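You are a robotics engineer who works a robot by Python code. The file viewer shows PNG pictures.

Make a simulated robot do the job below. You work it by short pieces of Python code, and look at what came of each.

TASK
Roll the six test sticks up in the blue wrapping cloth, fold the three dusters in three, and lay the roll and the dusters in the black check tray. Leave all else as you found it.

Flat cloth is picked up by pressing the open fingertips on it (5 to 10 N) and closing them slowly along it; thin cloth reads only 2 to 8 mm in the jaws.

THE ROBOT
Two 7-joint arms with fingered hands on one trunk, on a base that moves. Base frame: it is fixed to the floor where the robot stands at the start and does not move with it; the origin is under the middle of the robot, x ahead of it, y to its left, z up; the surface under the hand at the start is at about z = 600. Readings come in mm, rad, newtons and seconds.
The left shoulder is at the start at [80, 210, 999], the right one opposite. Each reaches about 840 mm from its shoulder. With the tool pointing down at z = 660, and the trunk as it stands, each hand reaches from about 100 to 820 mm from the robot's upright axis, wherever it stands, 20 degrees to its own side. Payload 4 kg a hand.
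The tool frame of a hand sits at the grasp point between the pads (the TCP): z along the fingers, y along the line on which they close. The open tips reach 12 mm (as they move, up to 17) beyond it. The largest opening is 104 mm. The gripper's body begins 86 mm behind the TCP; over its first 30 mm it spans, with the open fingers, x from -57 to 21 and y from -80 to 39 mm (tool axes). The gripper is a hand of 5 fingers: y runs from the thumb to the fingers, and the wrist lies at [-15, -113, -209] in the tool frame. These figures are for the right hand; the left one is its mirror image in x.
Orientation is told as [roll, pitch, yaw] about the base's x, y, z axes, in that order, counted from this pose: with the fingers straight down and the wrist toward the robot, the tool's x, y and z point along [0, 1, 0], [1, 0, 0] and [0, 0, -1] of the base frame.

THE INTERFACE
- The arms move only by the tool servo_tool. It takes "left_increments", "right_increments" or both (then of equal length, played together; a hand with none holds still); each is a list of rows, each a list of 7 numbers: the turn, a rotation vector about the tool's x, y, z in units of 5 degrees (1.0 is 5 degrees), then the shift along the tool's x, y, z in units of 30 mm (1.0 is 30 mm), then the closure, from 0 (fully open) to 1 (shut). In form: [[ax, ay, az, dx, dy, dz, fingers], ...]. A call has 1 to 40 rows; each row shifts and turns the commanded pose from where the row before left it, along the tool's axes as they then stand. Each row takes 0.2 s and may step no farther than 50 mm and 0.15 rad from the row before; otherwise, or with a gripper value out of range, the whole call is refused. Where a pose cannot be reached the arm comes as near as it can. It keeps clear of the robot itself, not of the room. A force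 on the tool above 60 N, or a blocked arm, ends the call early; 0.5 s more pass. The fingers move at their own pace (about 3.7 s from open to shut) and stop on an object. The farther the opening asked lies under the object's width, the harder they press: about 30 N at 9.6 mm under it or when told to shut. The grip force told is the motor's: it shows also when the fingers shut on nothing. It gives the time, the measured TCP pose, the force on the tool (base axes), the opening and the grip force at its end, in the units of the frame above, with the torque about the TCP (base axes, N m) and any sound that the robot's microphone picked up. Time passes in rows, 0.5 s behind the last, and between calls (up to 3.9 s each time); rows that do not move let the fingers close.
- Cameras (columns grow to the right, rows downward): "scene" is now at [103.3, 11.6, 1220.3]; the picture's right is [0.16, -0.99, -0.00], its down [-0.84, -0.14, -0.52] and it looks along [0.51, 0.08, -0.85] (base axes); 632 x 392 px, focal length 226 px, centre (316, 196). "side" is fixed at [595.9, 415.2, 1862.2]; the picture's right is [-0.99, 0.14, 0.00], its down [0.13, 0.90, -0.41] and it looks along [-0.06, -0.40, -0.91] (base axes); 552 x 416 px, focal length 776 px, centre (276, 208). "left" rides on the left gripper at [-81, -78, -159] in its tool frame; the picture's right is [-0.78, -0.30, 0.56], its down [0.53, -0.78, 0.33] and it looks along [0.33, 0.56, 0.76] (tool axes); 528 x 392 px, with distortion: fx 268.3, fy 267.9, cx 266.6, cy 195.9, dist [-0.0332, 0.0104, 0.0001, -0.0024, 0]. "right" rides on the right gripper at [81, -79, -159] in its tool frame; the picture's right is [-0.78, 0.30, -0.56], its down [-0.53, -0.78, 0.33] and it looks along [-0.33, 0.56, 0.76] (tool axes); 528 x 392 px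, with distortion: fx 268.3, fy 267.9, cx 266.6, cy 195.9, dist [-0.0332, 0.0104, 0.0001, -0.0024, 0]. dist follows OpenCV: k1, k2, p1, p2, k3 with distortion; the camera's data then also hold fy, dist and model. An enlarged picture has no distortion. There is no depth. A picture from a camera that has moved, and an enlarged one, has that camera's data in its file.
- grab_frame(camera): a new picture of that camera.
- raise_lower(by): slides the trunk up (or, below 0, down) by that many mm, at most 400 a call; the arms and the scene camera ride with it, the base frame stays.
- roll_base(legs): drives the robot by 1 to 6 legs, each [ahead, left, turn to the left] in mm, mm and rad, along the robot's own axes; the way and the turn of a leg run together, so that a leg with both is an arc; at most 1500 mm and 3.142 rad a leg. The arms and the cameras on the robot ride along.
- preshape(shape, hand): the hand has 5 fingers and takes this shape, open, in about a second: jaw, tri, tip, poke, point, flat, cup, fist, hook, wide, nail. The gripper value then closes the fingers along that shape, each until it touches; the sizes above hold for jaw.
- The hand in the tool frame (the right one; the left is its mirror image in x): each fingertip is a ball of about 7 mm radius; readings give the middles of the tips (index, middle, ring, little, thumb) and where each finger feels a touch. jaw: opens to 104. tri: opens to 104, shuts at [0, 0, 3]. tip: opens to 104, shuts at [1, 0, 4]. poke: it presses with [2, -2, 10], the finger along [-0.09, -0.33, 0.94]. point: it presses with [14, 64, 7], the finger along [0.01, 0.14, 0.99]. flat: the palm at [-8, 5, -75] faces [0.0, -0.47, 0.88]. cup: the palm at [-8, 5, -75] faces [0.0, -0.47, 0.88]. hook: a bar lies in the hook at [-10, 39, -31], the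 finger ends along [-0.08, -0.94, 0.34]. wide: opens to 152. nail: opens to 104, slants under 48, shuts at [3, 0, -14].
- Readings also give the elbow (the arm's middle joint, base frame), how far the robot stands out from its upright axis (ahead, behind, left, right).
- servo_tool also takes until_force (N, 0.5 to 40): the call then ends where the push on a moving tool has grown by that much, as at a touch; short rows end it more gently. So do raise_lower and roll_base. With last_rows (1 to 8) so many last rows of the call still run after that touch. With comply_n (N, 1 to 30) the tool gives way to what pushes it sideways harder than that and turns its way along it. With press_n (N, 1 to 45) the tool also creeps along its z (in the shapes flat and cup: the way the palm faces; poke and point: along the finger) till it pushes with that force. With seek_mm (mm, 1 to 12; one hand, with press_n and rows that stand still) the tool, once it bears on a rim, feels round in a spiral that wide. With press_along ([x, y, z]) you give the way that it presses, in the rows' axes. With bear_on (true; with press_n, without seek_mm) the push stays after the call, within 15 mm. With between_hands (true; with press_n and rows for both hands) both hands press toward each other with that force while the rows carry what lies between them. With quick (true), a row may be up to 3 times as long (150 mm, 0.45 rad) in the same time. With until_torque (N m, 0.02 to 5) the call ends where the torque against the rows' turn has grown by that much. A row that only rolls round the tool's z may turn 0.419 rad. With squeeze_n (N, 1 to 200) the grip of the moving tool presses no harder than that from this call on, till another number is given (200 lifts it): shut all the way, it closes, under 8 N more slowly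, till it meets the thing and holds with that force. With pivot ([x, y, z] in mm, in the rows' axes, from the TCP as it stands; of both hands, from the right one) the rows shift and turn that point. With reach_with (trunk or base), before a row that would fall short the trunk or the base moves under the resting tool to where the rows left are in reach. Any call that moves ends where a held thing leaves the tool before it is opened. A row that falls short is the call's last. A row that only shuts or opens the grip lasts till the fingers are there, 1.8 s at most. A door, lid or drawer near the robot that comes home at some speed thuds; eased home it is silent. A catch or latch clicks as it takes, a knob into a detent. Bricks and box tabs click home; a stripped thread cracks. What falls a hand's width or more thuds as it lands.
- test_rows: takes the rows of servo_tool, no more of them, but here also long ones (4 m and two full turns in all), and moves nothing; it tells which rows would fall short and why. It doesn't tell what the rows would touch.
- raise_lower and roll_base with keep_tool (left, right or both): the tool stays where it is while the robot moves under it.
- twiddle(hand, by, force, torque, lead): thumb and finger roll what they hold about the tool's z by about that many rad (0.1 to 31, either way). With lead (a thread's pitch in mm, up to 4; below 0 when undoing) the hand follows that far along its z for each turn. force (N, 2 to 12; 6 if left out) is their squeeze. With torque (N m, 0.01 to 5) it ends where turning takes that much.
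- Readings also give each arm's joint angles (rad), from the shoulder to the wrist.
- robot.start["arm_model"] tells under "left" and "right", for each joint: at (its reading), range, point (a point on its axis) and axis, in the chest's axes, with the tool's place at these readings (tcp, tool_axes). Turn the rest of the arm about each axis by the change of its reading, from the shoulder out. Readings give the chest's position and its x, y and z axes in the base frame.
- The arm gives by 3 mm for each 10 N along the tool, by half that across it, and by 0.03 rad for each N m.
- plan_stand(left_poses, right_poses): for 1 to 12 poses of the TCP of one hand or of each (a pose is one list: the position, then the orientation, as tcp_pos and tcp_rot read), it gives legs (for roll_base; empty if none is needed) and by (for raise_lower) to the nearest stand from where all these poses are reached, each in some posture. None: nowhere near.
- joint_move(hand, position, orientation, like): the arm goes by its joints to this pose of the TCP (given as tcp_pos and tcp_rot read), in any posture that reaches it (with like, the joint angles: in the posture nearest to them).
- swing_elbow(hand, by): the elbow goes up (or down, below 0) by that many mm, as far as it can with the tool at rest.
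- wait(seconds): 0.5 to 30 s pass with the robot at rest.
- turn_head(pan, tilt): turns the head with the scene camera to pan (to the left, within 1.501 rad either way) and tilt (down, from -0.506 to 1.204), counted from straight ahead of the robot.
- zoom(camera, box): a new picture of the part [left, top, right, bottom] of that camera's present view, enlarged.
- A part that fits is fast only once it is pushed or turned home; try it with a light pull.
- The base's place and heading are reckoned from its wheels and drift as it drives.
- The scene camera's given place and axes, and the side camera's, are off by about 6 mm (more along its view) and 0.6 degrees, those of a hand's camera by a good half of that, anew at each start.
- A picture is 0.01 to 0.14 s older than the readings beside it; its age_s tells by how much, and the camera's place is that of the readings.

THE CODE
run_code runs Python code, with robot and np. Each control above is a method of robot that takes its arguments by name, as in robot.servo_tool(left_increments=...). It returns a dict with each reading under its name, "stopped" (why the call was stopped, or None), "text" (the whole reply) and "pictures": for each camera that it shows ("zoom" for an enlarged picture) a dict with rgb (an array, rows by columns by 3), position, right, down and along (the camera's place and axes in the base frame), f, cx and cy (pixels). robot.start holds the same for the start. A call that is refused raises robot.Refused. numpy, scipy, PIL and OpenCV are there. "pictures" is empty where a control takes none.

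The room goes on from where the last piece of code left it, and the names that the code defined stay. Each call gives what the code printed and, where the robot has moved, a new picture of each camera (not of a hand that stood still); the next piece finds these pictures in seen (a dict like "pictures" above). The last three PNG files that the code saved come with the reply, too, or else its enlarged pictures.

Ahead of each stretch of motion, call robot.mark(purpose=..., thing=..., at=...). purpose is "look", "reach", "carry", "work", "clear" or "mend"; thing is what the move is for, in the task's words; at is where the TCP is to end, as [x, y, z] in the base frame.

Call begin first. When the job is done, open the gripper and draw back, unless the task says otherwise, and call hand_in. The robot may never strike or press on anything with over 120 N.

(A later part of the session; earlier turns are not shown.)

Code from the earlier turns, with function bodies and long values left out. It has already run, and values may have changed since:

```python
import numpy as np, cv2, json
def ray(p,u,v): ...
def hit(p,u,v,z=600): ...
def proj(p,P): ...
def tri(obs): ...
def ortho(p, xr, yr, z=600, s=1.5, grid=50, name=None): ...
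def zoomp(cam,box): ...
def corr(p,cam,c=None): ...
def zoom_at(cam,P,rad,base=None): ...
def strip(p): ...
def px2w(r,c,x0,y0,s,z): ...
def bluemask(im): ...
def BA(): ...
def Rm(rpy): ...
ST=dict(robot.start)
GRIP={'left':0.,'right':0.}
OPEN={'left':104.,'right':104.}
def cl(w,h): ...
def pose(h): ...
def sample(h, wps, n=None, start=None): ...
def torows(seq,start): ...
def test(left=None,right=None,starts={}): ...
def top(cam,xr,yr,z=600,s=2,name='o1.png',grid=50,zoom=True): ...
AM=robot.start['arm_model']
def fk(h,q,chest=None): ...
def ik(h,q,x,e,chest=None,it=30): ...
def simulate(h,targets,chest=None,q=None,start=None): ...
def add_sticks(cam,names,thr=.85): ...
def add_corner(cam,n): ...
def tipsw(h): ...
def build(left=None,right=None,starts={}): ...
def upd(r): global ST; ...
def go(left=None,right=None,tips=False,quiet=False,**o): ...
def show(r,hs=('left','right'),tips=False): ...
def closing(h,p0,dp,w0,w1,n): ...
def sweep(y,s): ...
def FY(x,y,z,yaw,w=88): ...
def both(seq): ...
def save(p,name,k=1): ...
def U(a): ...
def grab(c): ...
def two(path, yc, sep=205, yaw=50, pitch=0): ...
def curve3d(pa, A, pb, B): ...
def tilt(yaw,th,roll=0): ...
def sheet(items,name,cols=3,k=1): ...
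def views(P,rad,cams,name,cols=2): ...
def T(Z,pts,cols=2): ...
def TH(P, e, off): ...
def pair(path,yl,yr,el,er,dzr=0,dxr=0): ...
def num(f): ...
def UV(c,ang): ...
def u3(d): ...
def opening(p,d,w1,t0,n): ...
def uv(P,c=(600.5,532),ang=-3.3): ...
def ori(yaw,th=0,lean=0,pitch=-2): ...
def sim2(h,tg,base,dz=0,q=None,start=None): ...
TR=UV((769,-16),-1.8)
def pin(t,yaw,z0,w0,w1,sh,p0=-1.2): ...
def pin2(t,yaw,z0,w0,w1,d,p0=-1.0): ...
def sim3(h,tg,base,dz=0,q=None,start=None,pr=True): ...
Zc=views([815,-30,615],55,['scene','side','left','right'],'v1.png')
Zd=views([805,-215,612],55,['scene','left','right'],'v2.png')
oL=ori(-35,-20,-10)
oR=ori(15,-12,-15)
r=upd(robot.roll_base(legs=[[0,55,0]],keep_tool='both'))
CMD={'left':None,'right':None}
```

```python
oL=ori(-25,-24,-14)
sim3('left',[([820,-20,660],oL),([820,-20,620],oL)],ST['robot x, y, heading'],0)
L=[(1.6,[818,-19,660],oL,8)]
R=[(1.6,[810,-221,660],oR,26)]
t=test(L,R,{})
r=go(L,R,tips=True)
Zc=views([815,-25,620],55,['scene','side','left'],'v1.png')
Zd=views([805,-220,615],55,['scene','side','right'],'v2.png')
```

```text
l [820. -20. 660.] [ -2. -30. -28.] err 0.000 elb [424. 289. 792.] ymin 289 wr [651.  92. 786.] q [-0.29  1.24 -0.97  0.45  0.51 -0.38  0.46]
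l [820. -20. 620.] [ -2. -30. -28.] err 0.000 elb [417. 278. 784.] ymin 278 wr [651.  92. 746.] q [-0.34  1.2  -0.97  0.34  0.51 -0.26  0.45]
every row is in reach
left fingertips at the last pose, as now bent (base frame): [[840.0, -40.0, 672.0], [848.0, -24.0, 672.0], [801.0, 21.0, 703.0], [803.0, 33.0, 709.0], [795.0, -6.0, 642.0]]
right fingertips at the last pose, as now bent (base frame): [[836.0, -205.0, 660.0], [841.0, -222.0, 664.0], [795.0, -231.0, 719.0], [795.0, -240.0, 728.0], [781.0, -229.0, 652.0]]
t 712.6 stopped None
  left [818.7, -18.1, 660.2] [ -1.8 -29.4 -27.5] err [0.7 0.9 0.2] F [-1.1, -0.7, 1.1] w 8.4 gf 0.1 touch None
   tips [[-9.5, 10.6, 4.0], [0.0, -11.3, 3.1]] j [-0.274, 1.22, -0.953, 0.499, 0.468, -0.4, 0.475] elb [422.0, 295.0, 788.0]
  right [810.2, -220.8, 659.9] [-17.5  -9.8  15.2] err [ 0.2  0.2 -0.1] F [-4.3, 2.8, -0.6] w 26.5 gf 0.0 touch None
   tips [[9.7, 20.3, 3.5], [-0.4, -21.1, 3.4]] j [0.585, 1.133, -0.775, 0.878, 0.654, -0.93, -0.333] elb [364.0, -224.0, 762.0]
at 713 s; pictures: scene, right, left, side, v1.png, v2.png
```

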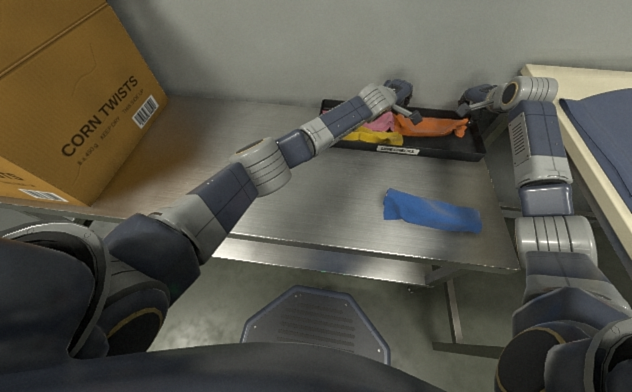

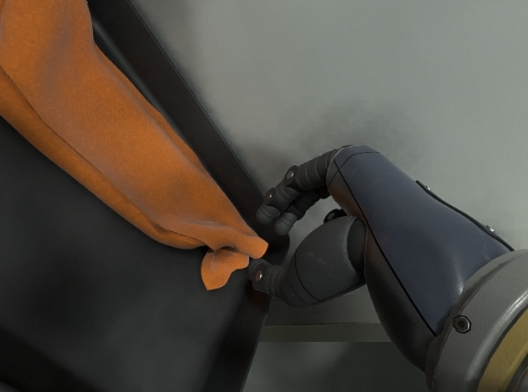

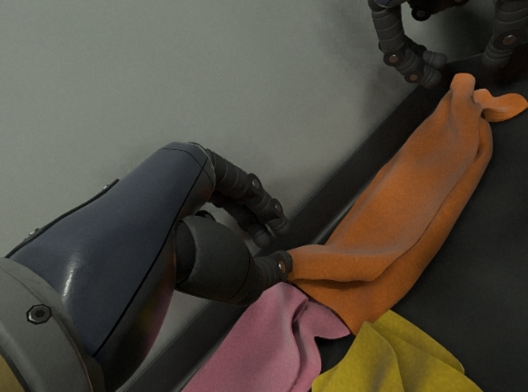

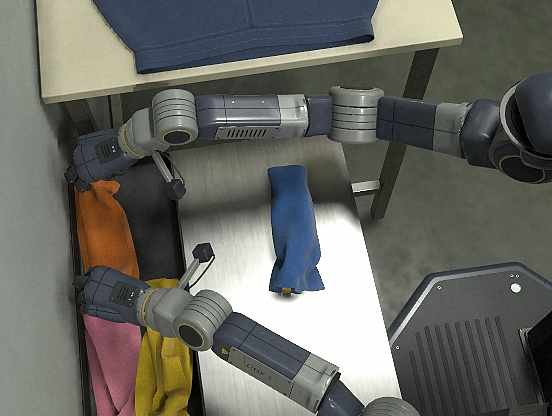

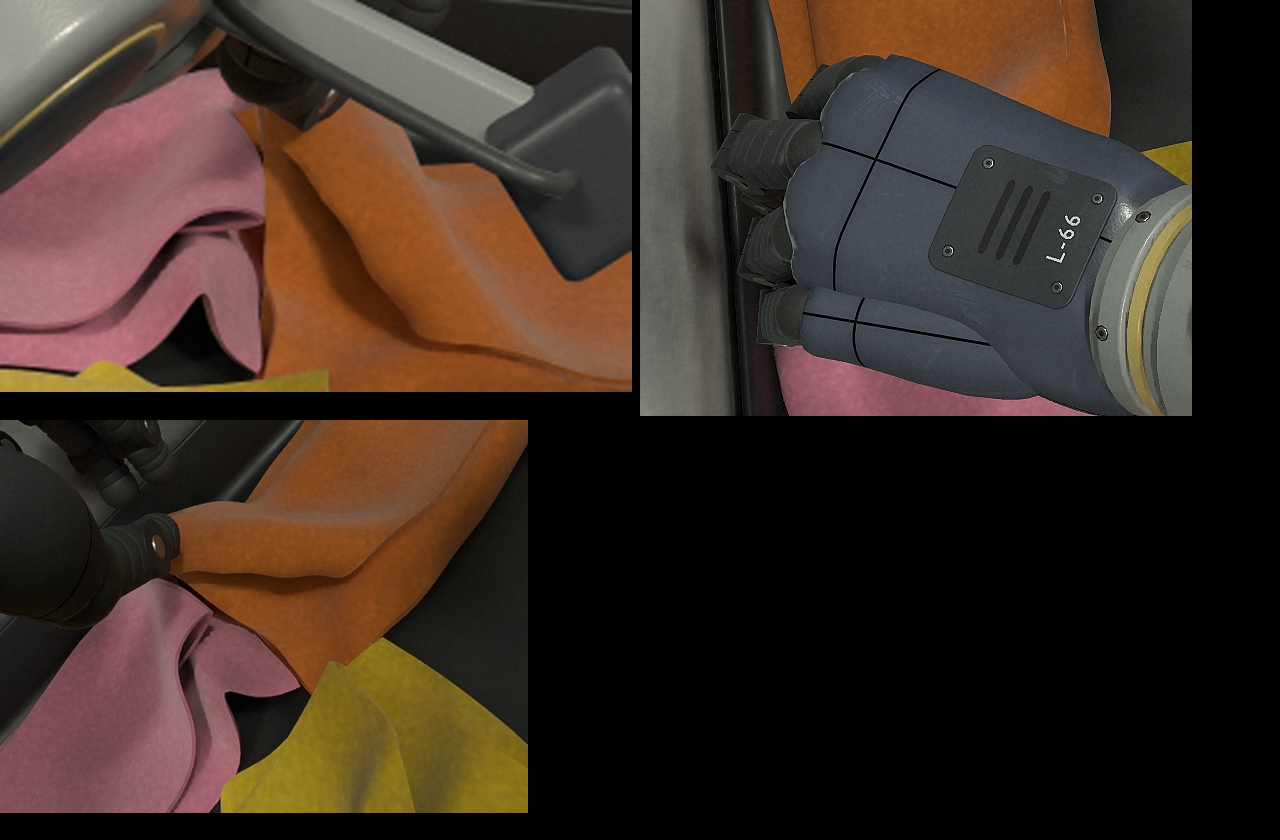

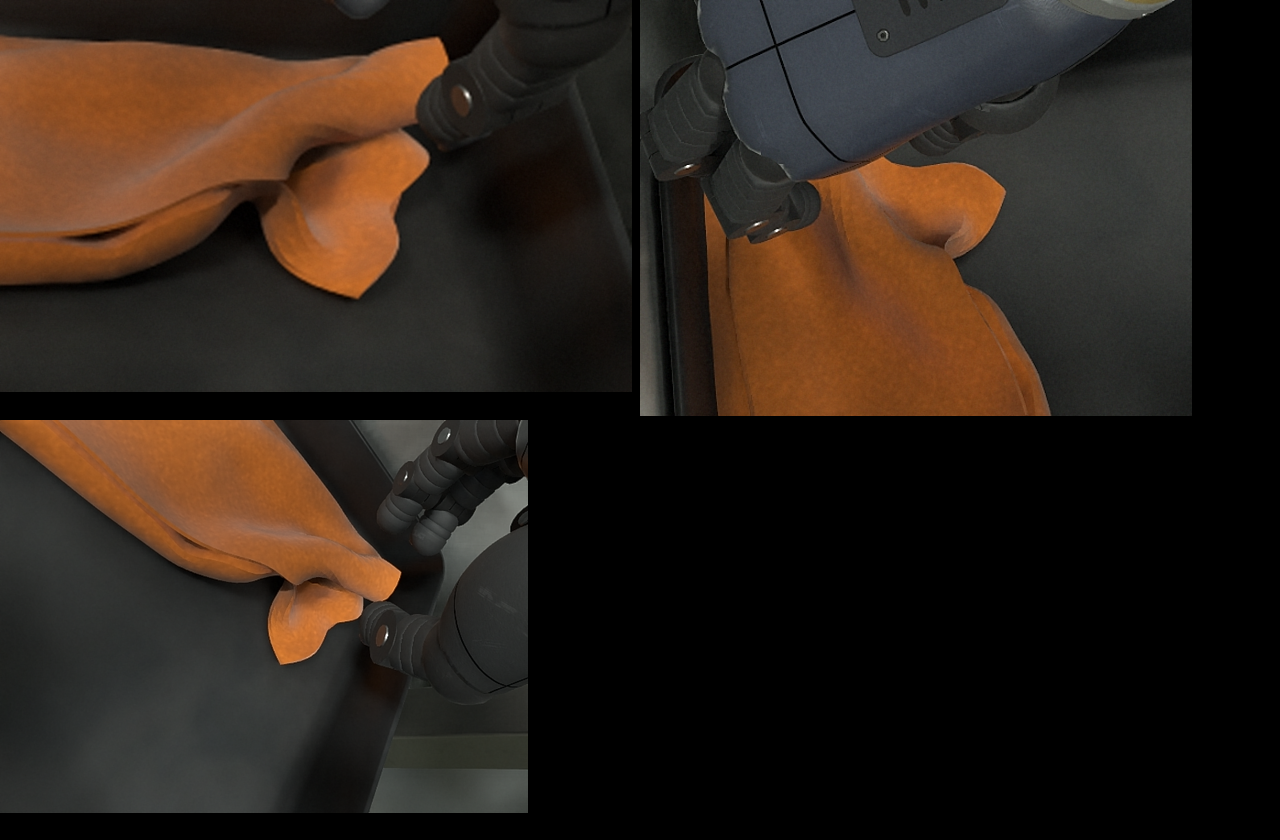

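```python
T(Zd,[(359,298),(1006,192),(280,664)])
T(Zd,[(359,298),(280,664)])
T(Zd,[(440,38),(401,573)])
print(hit(Zd[2],280,664-420,607))
print(hit(Zc[2],299,688-420,609.5))
def tipsb(h,r=None):
    r=r or ST; p=np.array(r[h+'_tcp_pos']); R=Rm(np.array(r[h+'_tcp_rot'])); return (np.array(r[h+'_fingertips'])@R.T+p).round(1)
print(tipsb('left')); print(tipsb('right'))
```

```text
[ 782.2 -229.5  605.2] [1.9 3.2 1.5]
[ 779.8 -229.4  608.1] [0.3 0.3]
[ 830.4 -238.   640.9] [0.2 0.2]
[ 780.43099818 -229.71896036  607.        ]
[767.16265118 -13.86401418 609.5       ]
[[824.1 -31.7 662.2]
 [833.3 -14.7 661.7]
 [801.6  20.8 703.7]
 [804.1  32.9 708.8]
 [811.3 -14.3 652. ]]
[[ 828.4 -207.4  657.2]
 [ 832.5 -224.8  662.5]
 [ 795.6 -232.4  718.8]
 [ 796.2 -241.6  728. ]
 [ 791.  -227.5  653.2]]
at 713 s; pictures: none, as the robot has not moved
```

```python
robot.mark(purpose='work',thing='orange duster',at=[810,-222,620])
r=go([(1.2,[821,-21,628],None,None),(1.6,[821,-21,625],None,None)],[(1.2,[810,-222,623],None,None),(1.6,[810,-222,620],None,None)],tips=True)
print(r['left_contact_force'],r['right_contact_force'])
Zc=views([815,-25,620],55,['scene','left'],'v1.png')
Zd=views([805,-220,615],55,['scene','right'],'v2.png')
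```

```text
t 714.7 stopped None
  left [821.7, -20.3, 626.4] [ -1.9 -29.4 -27.5] err [0.7 0.7 1.4] F [0.1, -1.0, 3.5] w 7.3 gf 0.0 touch None
   tips [[-9.5, 10.6, 4.0], [-0.1, -10.8, 3.0]] j [-0.333, 1.206, -0.944, 0.356, 0.489, -0.286, 0.443] elb [417.0, 279.0, 784.0]
  right [809.4, -221.0, 621.2] [-17.6  -9.8  15.2] err [-0.6  1.   1.2] F [-1.7, -0.7, 2.2] w 26.5 gf 0.0 touch None
   tips [[9.7, 20.3, 3.5], [-0.6, -21.1, 2.8]] j [0.578, 1.072, -0.778, 0.84, 0.637, -0.848, -0.356] elb [358.0, -218.0, 746.0]
[0.1, -1.0, 3.5] [-1.7, -0.7, 2.2]
at 715 s; pictures: scene, right, left, side, v1.png, v2.png
```

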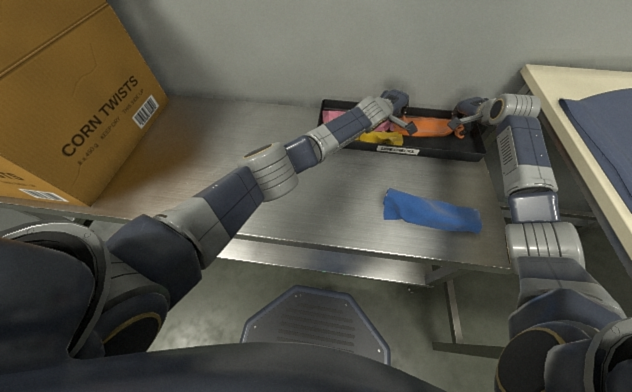

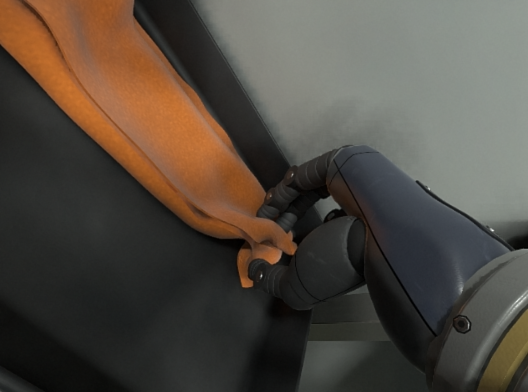

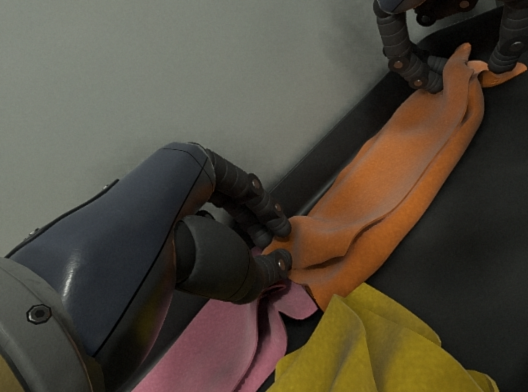

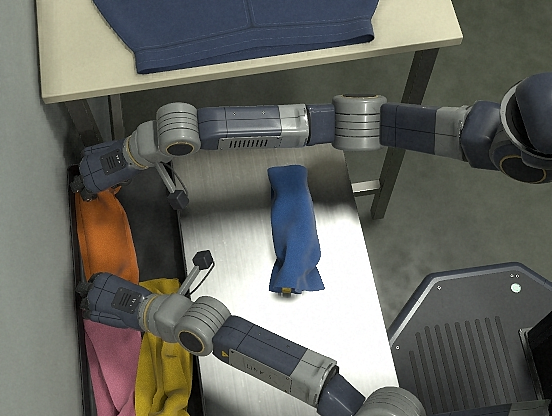

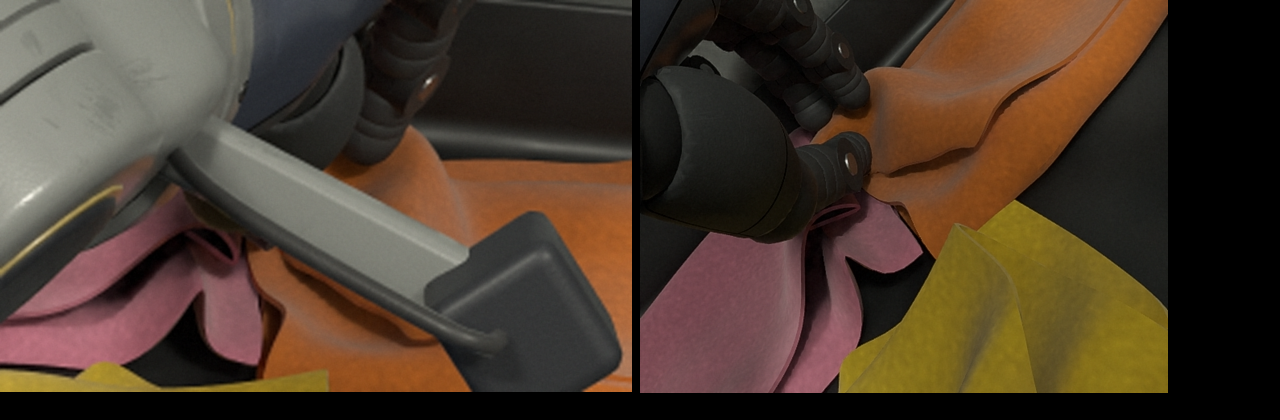

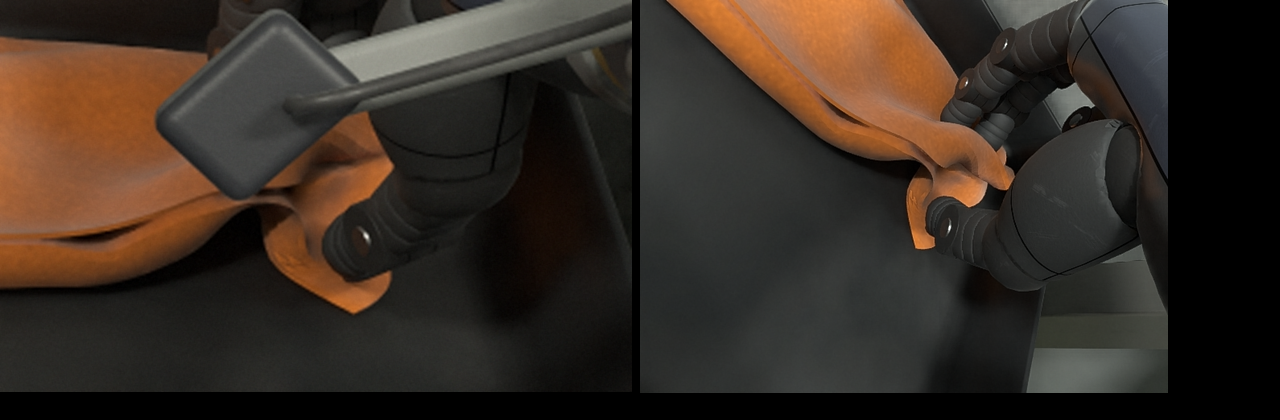

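```python
R=[(0.2,[810,-222,618.5],None,26)]+[(0.2+(k+1)*.2,np.array([810,-222,618.5])+np.array([-7,-13,0])*(k+1)/7,None,26+24*(k+1)/7) for k in range(7)]
L=[(0.2,[821,-21,624],None,None),(1.6,[821,-21,624],None,None)]
r=go(L,R,tips=True)
print(tipsb('right'))
Zd=views([805,-220,615],60,['scene','right','left'],'v2.png')
```

```text
t 716.8 stopped None
  left [821.8, -20.6, 626.5] [ -1.8 -29.6 -27.6] err [0.8 0.4 2.5] F [0.6, -1.6, 3.3] w 10.3 gf 4.9 touch None
   tips [[-9.5, 10.6, 4.0], [-0.5, -11.9, 2.6]] j [-0.339, 1.208, -0.942, 0.344, 0.497, -0.276, 0.435] elb [417.0, 278.0, 786.0]
  right [804.0, -232.7, 623.4] [-17.7  -9.8  15.3] err [1.  2.3 4.9] F [-1.0, 2.9, 3.6] w 51.6 gf 0.0 touch None
   tips [[9.1, 32.3, 3.7], [0.2, -34.9, 3.2]] j [0.611, 1.075, -0.801, 0.848, 0.672, -0.848, -0.377] elb [353.0, -225.0, 748.0]
[[ 833.7 -216.7  622.7]
 [ 837.1 -232.8  627.9]
 [ 789.3 -244.1  682.3]
 [ 789.9 -253.3  691.6]
 [ 771.5 -242.4  614.4]]
at 717 s; pictures: scene, right, side, v2.png
```

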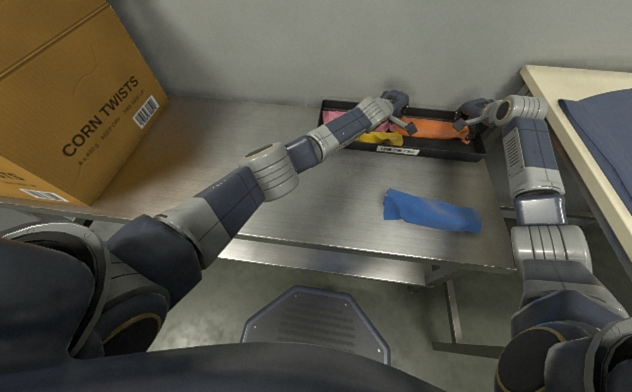

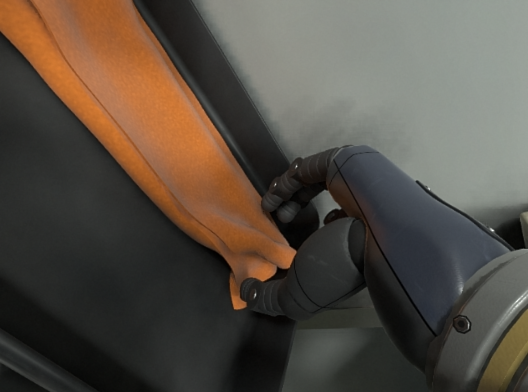

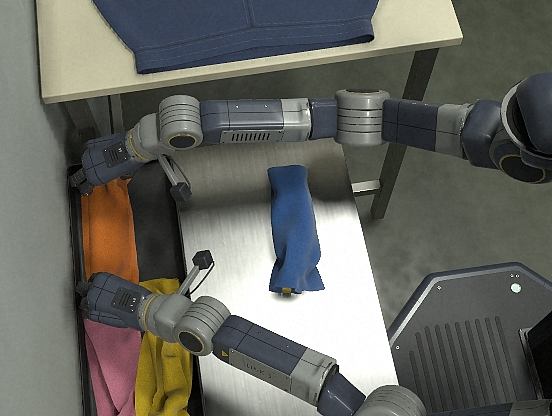

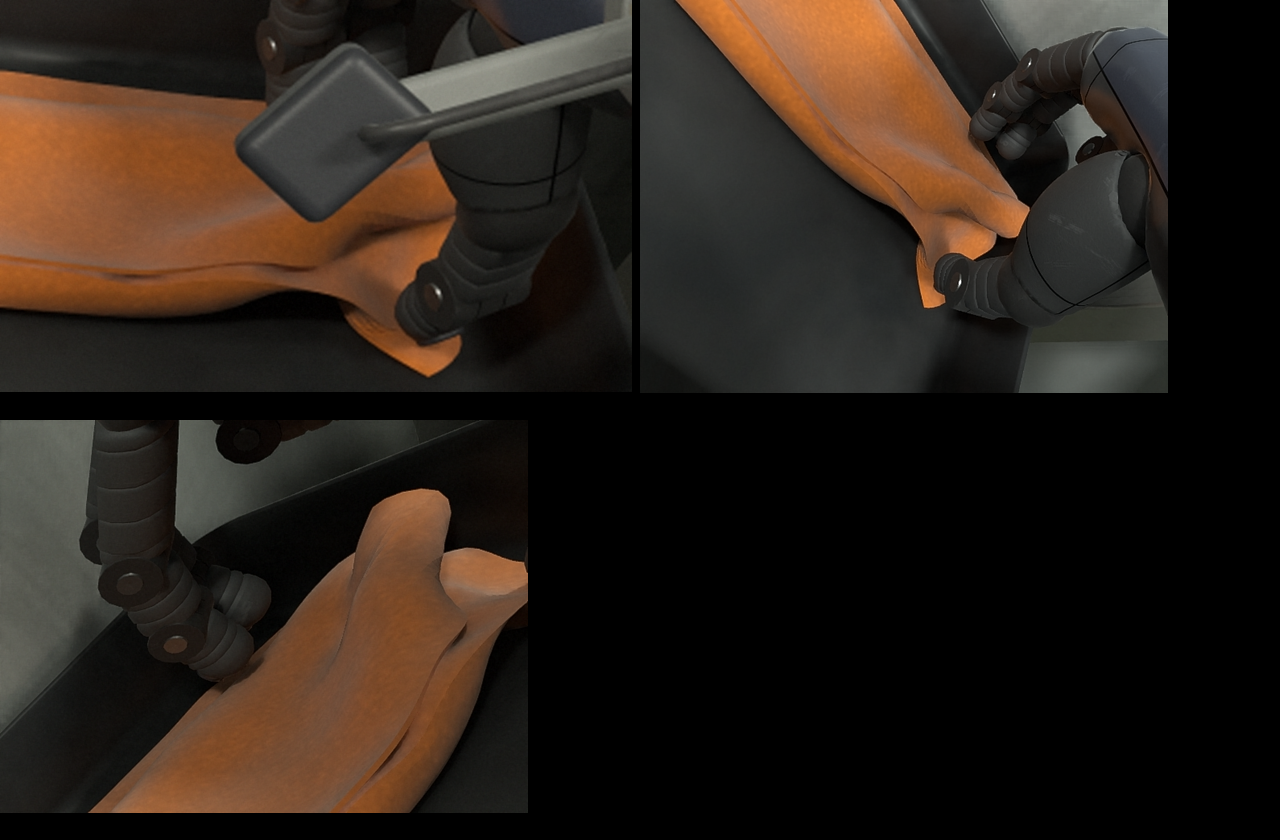

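```python
robot.mark(purpose='clear',thing='orange duster',at=[803,-232,662])
L=[(0.6,[818,-18,655],None,24),(1.2,[780,50,690],ori(-38,-14,-6),40),(2.4,[716,176,675],ori(-50,-2,0),46)]
R=[(0.8,[803,-231,662],None,40)]
r=go(L,R,tips=True)
Zc=views([815,-25,620],70,['scene','side','left','right'],'v1.png')
Zd=views([805,-225,615],60,['scene','side','right'],'v2.png')
```

```text
t 720.1 stopped None
  left [715.7, 176.3, 674.8] [  1.3  -3.3 -49.9] err [-0.3  0.3 -0.2] F [-0.7, -0.9, -0.6] w 44.3 gf 0.0 touch None
   tips [[-9.0, 30.1, 3.6], [-0.6, -30.4, 3.1]] j [0.29, 1.203, -0.99, 1.073, 1.129, -1.169, -0.309] elb [410.0, 449.0, 785.0]
  right [802.6, -229.3, 662.3] [-17.6  -9.8  15.2] err [-0.4  1.7  0.3] F [-1.7, 0.5, -1.4] w 38.9 gf 0.0 touch None
   tips [[9.0, 27.2, 3.9], [-0.2, -28.2, 3.4]] j [0.618, 1.122, -0.782, 0.909, 0.668, -0.944, -0.346] elb [358.0, -230.0, 760.0]
at 720 s; pictures: scene, right, left, side, v1.png, v2.png
```

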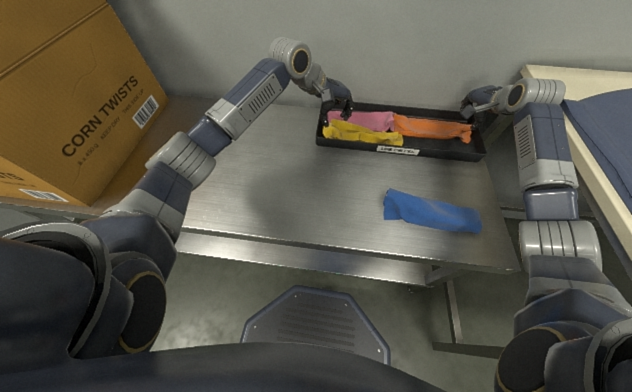

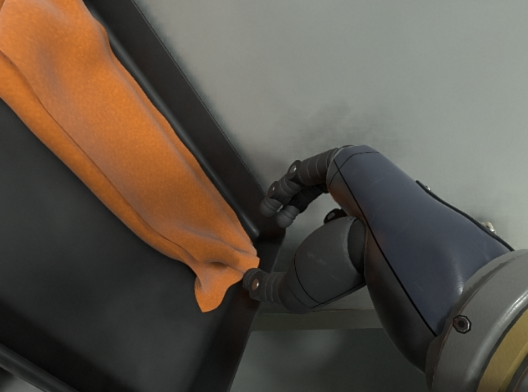

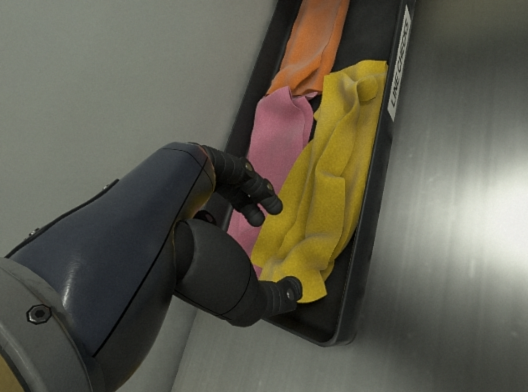

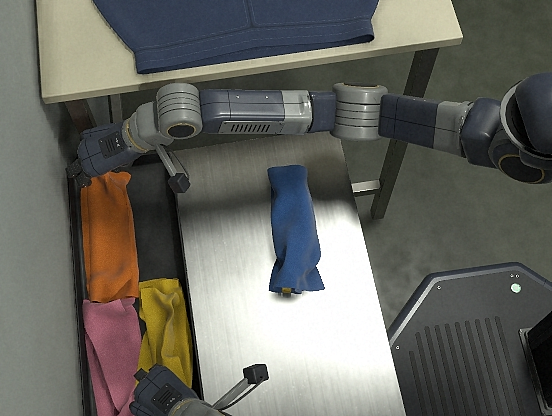

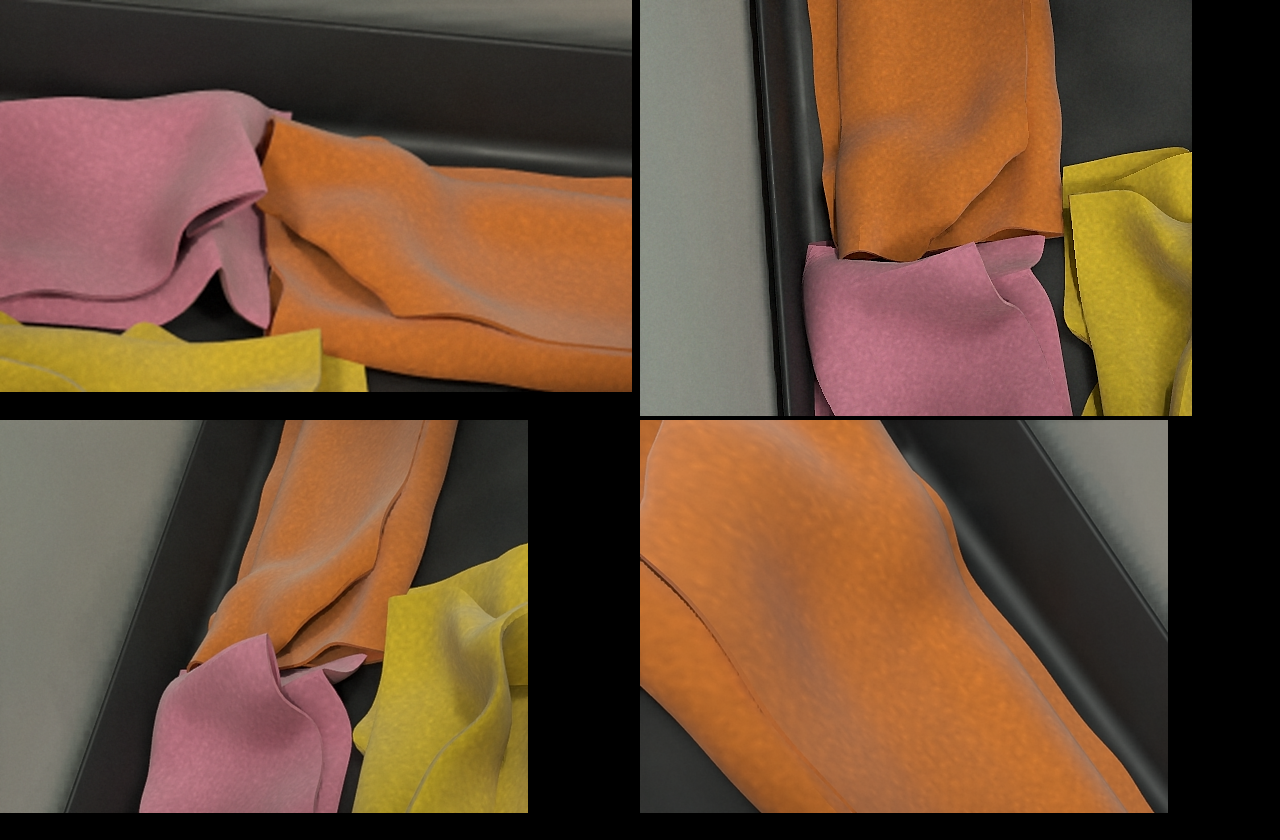

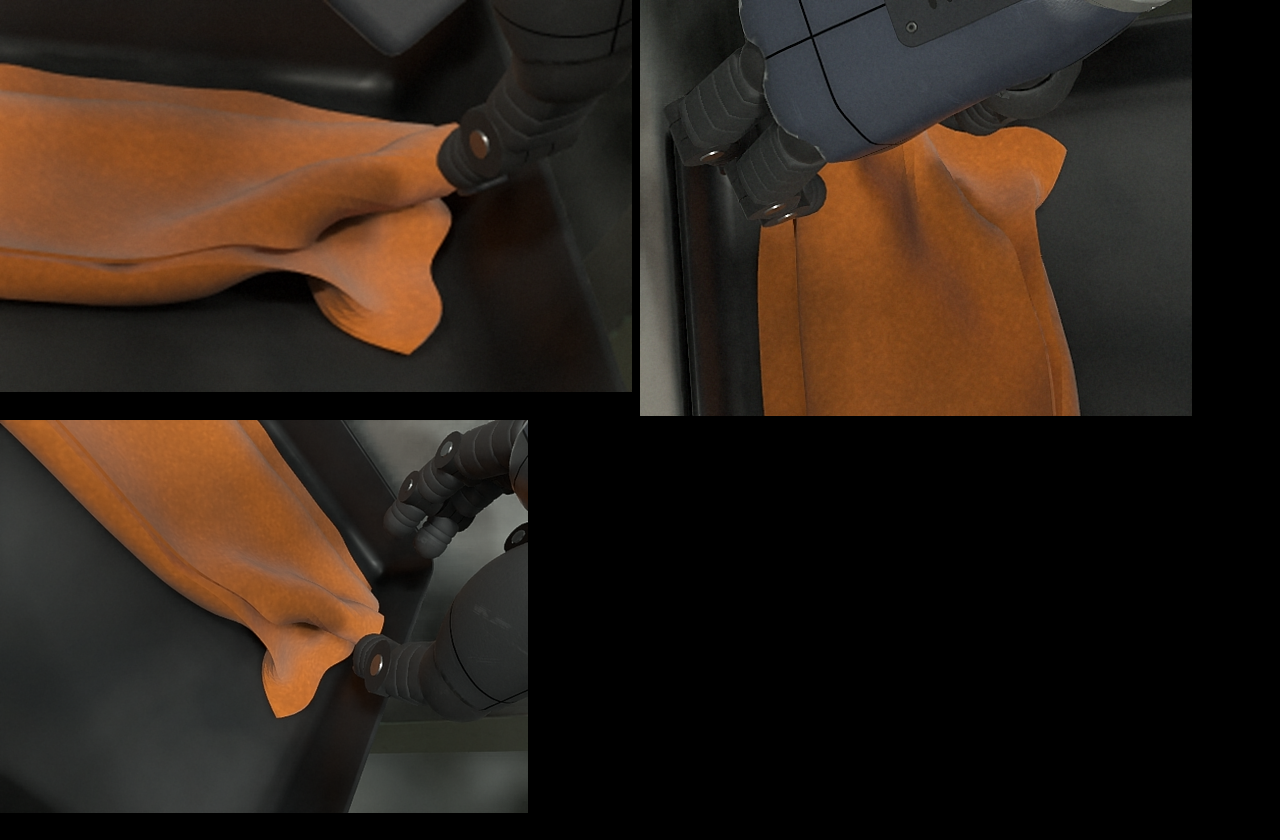

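```python
print('orange left far'); T(Zc,[(275,120),(838,250),(189,668)])
print('pink top corner'); T(Zc,[(266,191),(975,243),(267,634)])
print('pink near corner'); T(Zc,[(268,329),(1044,236),(366,654)])
print('R tip'); T(Zd,[(457,124),(384,615)])
print('R corner'); T(Zd,[(409,354),(1066,150),(277,717)])
Zb=views([715,180,620],55,['scene','side','left'],'v2.png')
```

```text
orange left far
[842.1 -14.3 619.5] [1.  2.7 1.9]
pink top corner
[789.9  -4.9 636.4] [1.8 3.2 1.6]
pink near corner
[768.9 -13.5 608.6] [1.7 3.3 1.7]
R tip
[ 817.6 -254.8  630.8] [0.2 0.2]
R corner
[ 761.6 -246.3  604.5] [1.5 3.  1.6]
at 720 s; pictures: v2.png
```

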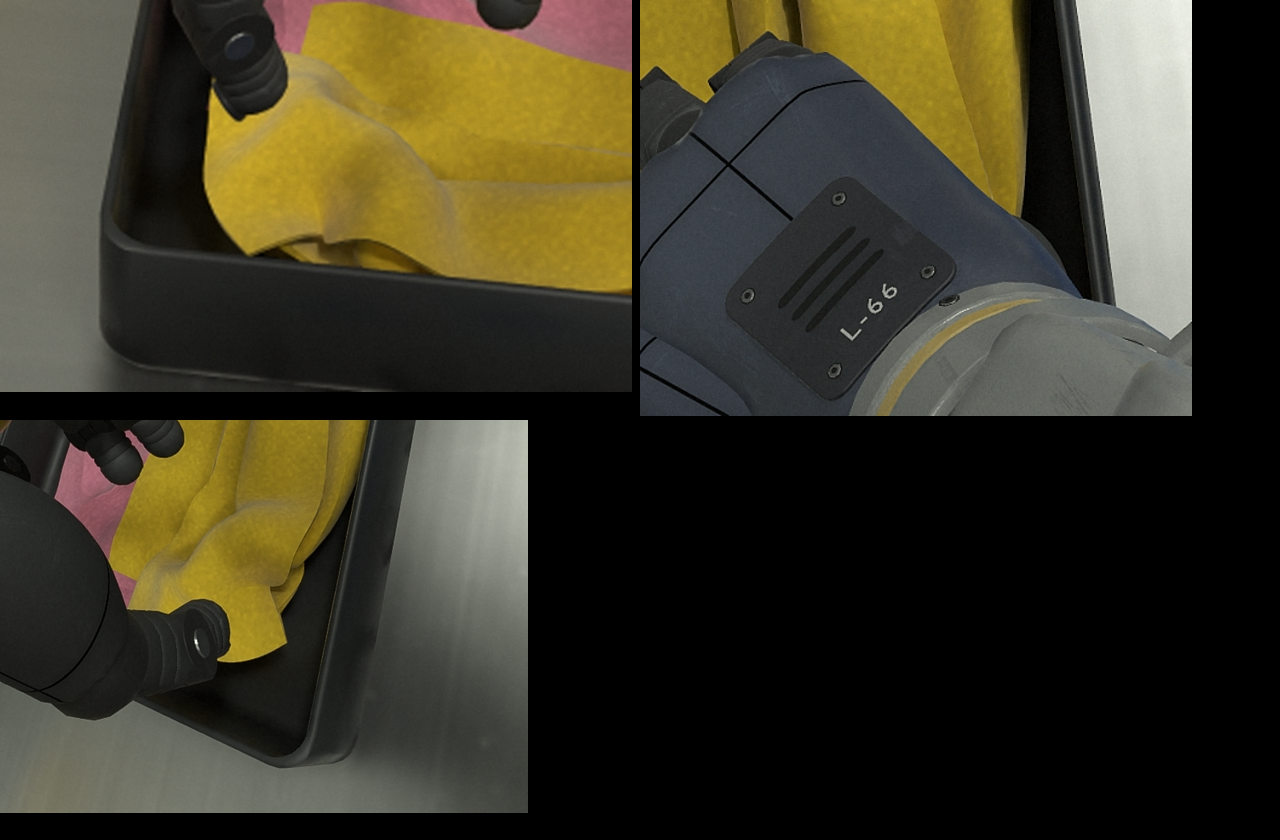

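```python
print('L corner'); T(Zb,[(250,256),(287,644)])
print('L kink'); T(Zb,[(323,240),(272,588)])
print('L edge2'); T(Zb,[(440,275),(309,511)])
print('L crest'); T(Zb,[(445,182),(238,506)])
print('L bottom far corner'); T(Zb,[(302,52),(135,580)])
robot.mark(purpose='reach',thing='yellow duster',at=[712,8,672])
R=[(0.8,[785,-160,690],ori(22,-10,-12),44),(2.2,[712,8,675],ori(40,-2,0),44)]
t=test(None,R,CMD)
r=go(None,R,tips=True)
Za=views([715,10,620],55,['scene','side','left','right'],'v1.png')
```

```text
L corner
[693.5 197.1 619.1] [1. 1.]
L kink
[706.3 181.1 614.2] [0.7 0.7]
L edge2
[698.7 152.2 615.5] [0.1 0.1]
L crest
[728.  154.9 616. ] [0.7 0.7]
L bottom far corner
[765.4 193.8 617.2] [0.8 0.8]
every row is in reach
right fingertips at the last pose, as now bent (base frame): [[727.0, 33.0, 672.0], [738.0, 20.0, 673.0], [719.0, -16.0, 730.0], [725.0, -25.0, 737.0], [691.0, -9.0, 670.0]]
t 723.3 stopped None
  right [712.1, 8.8, 674.6] [-1.4 -3.7 39.9] err [ 0.1  0.8 -0.4] F [-0.2, 0.8, -1.3] w 42.7 gf 0.1 touch None
   tips [[8.4, 29.2, 4.1], [-0.6, -29.9, 2.2]] j [0.452, 1.058, -0.796, 1.222, 0.946, -1.302, -0.318] elb [373.0, -190.0, 743.0]
at 723 s; pictures: scene, right, side, v1.png
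```

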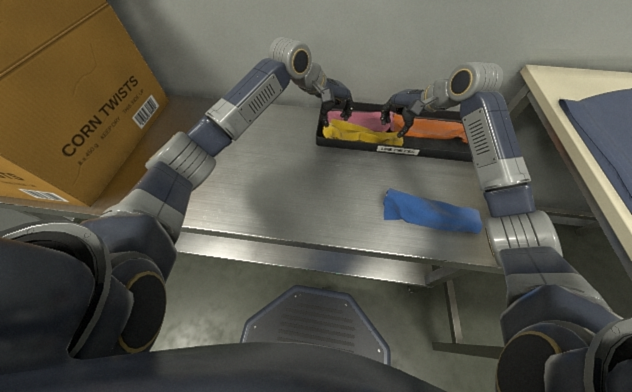

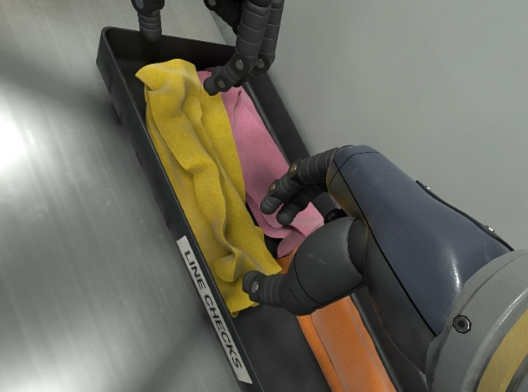

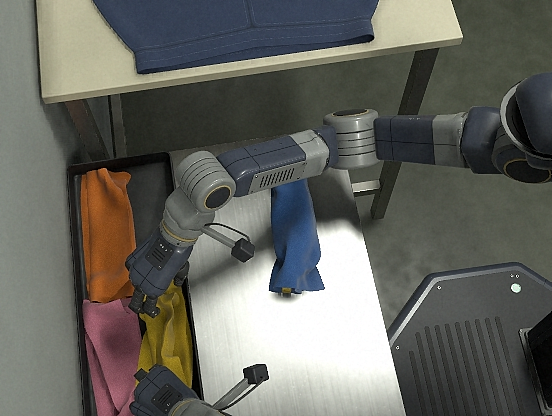

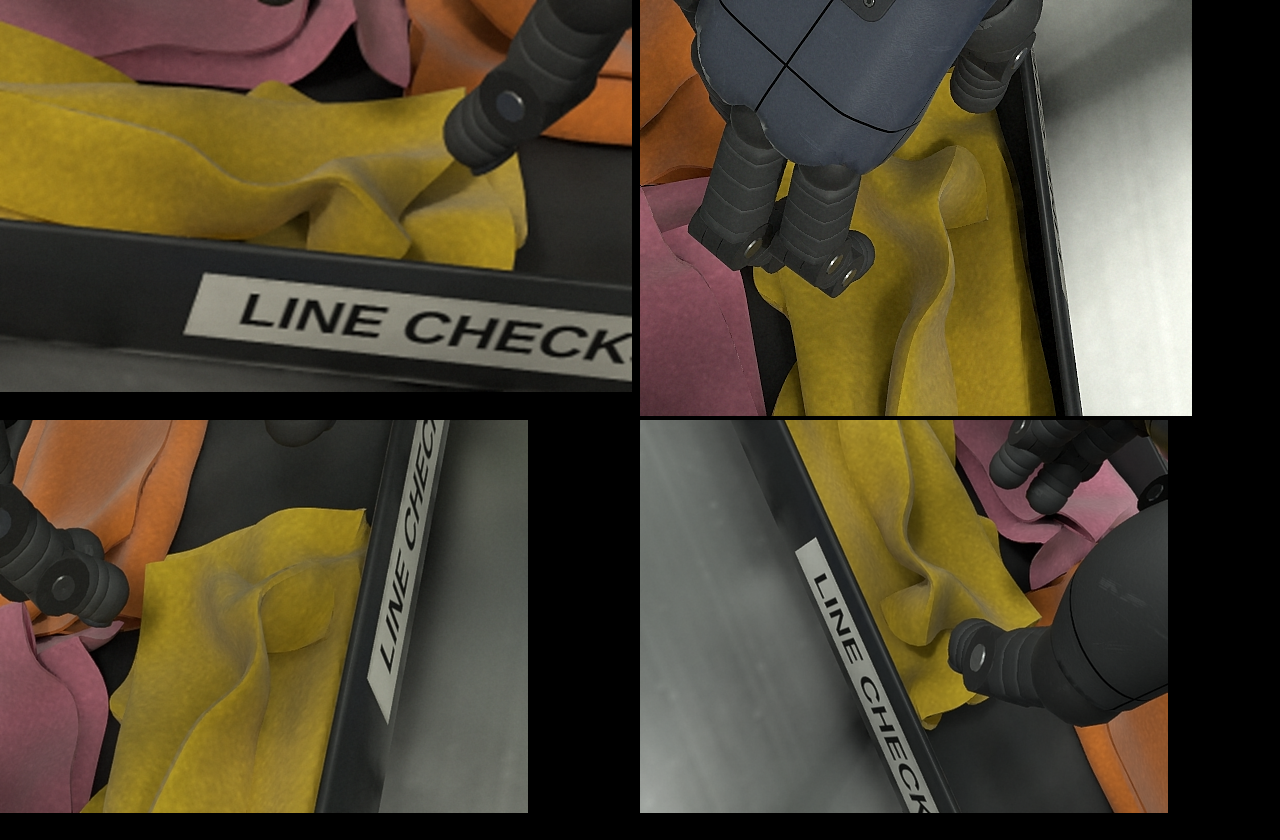

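```python
print('R corner'); T(Za,[(409,250),(988,220),(327,636),(882,595)])
print('R corner (side,right)'); T(Za,[(988,220),(882,595)])
print('R corner (scene,right)'); T(Za,[(409,250),(882,595)])
print('fork'); T(Za,[(318,180),(943,215),(257,620),(930,575)])
print('peak'); T(Za,[(345,175),(946,170),(262,590),(938,600)])
print('edge tuck'); T(Za,[(305,215),(947,230),(268,652),(927,583)])
Zb=views([715,180,620],50,['scene','left','right'],'v2.png')
```

```text
R corner
[694.9   7.8 619.4] [17.9  8.4  5.5  5.2]
R corner (side,right)
[696.4  14.1 615.6] [1.5 1.5]
R corner (scene,right)
[671.    6.8 655.3] [8.3 8.3]
fork
[707.8  14.2 631. ] [1.1 2.8 1.2 2.6]
peak
[706.    5.9 634.4] [2.7 1.7 1.7 2.7]
edge tuck
[709.9  13.6 618.3] [0.8 4.6 2.3 5.9]
at 723 s; pictures: v2.png
```

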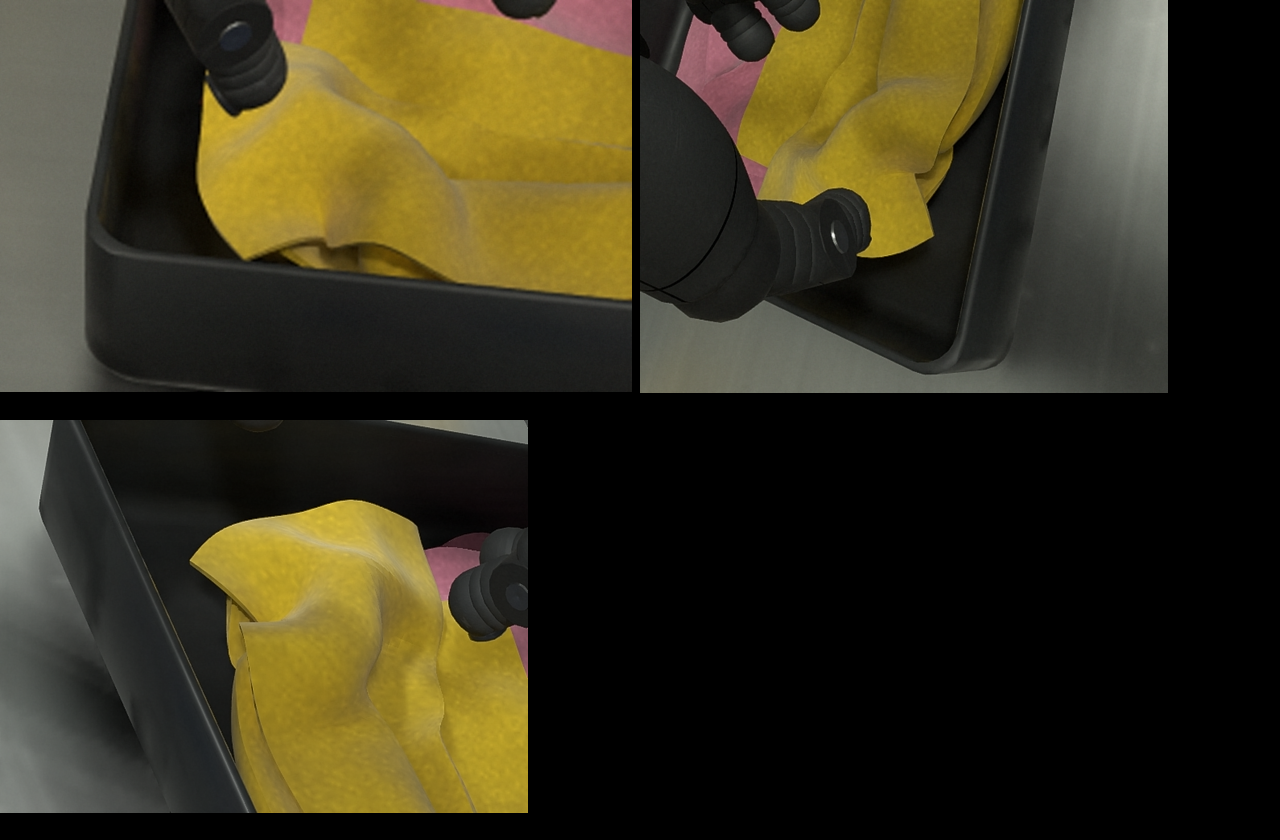

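```python
print('L corner'); T(Zb,[(245,260),(934,236),(190,561)])
print('L kink'); T(Zb,[(328,246),(917,175),(256,622)])
print('L edge peak'); T(Zb,[(378,244),(938,163),(240,624)])
print('L crest'); T(Zb,[(455,182),(878,85),(367,690)])
print('L far fold end'); T(Zb,[(208,68),(417,527)])
print('L ridge'); T(Zb,[(385,112),(845,122),(378,580)])
print(tipsb('left'),tipsb('right'))
print([TR(-87,v,0) for v in (0,200,244)])
```

```text
L corner
[694.5 197.2 618.5] [0.7 0.9 0.7]
L kink
[705.3 181.  616.3] [1.8 0.9 1.3]
L edge peak
[695.6 172.9 626.2] [4.3 4.2 1. ]
L crest
[723.3 156.2 622.8] [2.4 1.1 1.5]
L far fold end
[763.2 214.6 615.2] [5. 5.]
L ridge
[722.  172.5 642.2] [2.9 1.9 4.3]
[[728.4 147.6 672.6]
 [742.5 158.8 673.2]
 [726.9 199.9 729.7]
 [735.1 208.  736.4]
 [695.9 199.2 669.8]] [[729.4  34.  672.2]
 [739.5  21.  672.4]
 [719.3 -16.4 730.2]
 [724.7 -25.4 736.2]
 [689.7 -10.7 670.5]]
[[np.float64(682.0429292481814), np.float64(-18.73273603979716), 0], [np.float64(675.7607774325558), np.float64(181.16857603334915), 0], [np.float64(674.3787040331181), np.float64(225.14686468944137), 0]]
at 723 s; pictures: none, as the robot has not moved
```

```python
X=T(Za,[(510,105),(978,658),(1018,57)])
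X2=T(Za,[(510,105),(978,658)])
p=np.array(ST['right_tcp_pos']);Rr=Rm(np.array(ST['right_tcp_rot']))
print((X-p)@Rr,(X2-p)@Rr, ST['right_fingertips'])
print(np.array(AM['right']['range']))
for o in (ori(20,15),ori(30,15),ori(30,10)):
    sim3('right',[([710,6,630],o)],ST['robot x, y, heading'])
for o in (ori(-70,0),ori(-80,0),ori(-60,0)):
    sim3('left',[([716,174,630],o)],ST['robot x, y, heading'])
Zr=views([707,8,622],30,['scene','side','left','right'],'v1.png')
```

```text
[677.6  -9.9 686.3] [1.4 0.9 2.3]
[676.6 -10.7 687.9] [0.1 0.1]
[  7.38936871 -37.64128195 -14.39143203] [  7.39956255 -38.77135646 -16.06994875] [[8.4, 29.2, 4.1], [-8.1, 28.6, 4.3], [-25.3, -7.0, -55.6], [-35.8, -8.2, -61.4], [-0.6, -29.9, 2.2]]
[[-1.8675   1.8675 ]
 [-1.15192  2.16421]
 [-2.56563  2.56563]
 [ 0.03491  2.56563]
 [-2.86234  2.86234]
 [-2.00713  2.00713]
 [-3.00197  3.00197]]
r [710.   6. 630.] [ 5. 12. 20.] err 0.000 elb [ 398. -164.  761.] ymin -189 wr [659. -49. 856.] q [ 0.32  1.13 -0.83  0.99  0.83 -1.41  0.05]
r [710.   6. 630.] [ 8. 11. 31.] err 0.000 elb [ 399. -166.  765.] ymin -189 wr [670. -67. 853.] q [ 0.33  1.14 -0.8   0.92  0.95 -1.4  -0.17]
r [710.   6. 630.] [ 5.  7. 30.] err 0.000 elb [ 387. -174.  750.] ymin -189 wr [650. -67. 849.] q [ 0.37  1.08 -0.81  1.03  0.9  -1.35 -0.15]
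l [716. 174. 630.] [  0.  -2. -70.] err 0.000 elb [421. 420. 787.] ymin 420 wr [689. 293. 835.] q [ 0.18  1.21 -0.93  0.74  1.37 -1.23 -0.89]
l [716. 174. 630.] [  0.  -2. -80.] err 0.000 elb [431. 402. 802.] ymin 402 wr [710. 295. 835.] q [ 0.12  1.27 -0.9   0.56  1.46 -1.32 -1.14]
l [716. 174. 630.] [  0.  -2. -60.] err 0.000 elb [413. 432. 776.] ymin 432 wr [669. 286. 835.] q [ 0.23  1.17 -0.97  0.88  1.26 -1.16 -0.63]
at 723 s; pictures: v1.png
```

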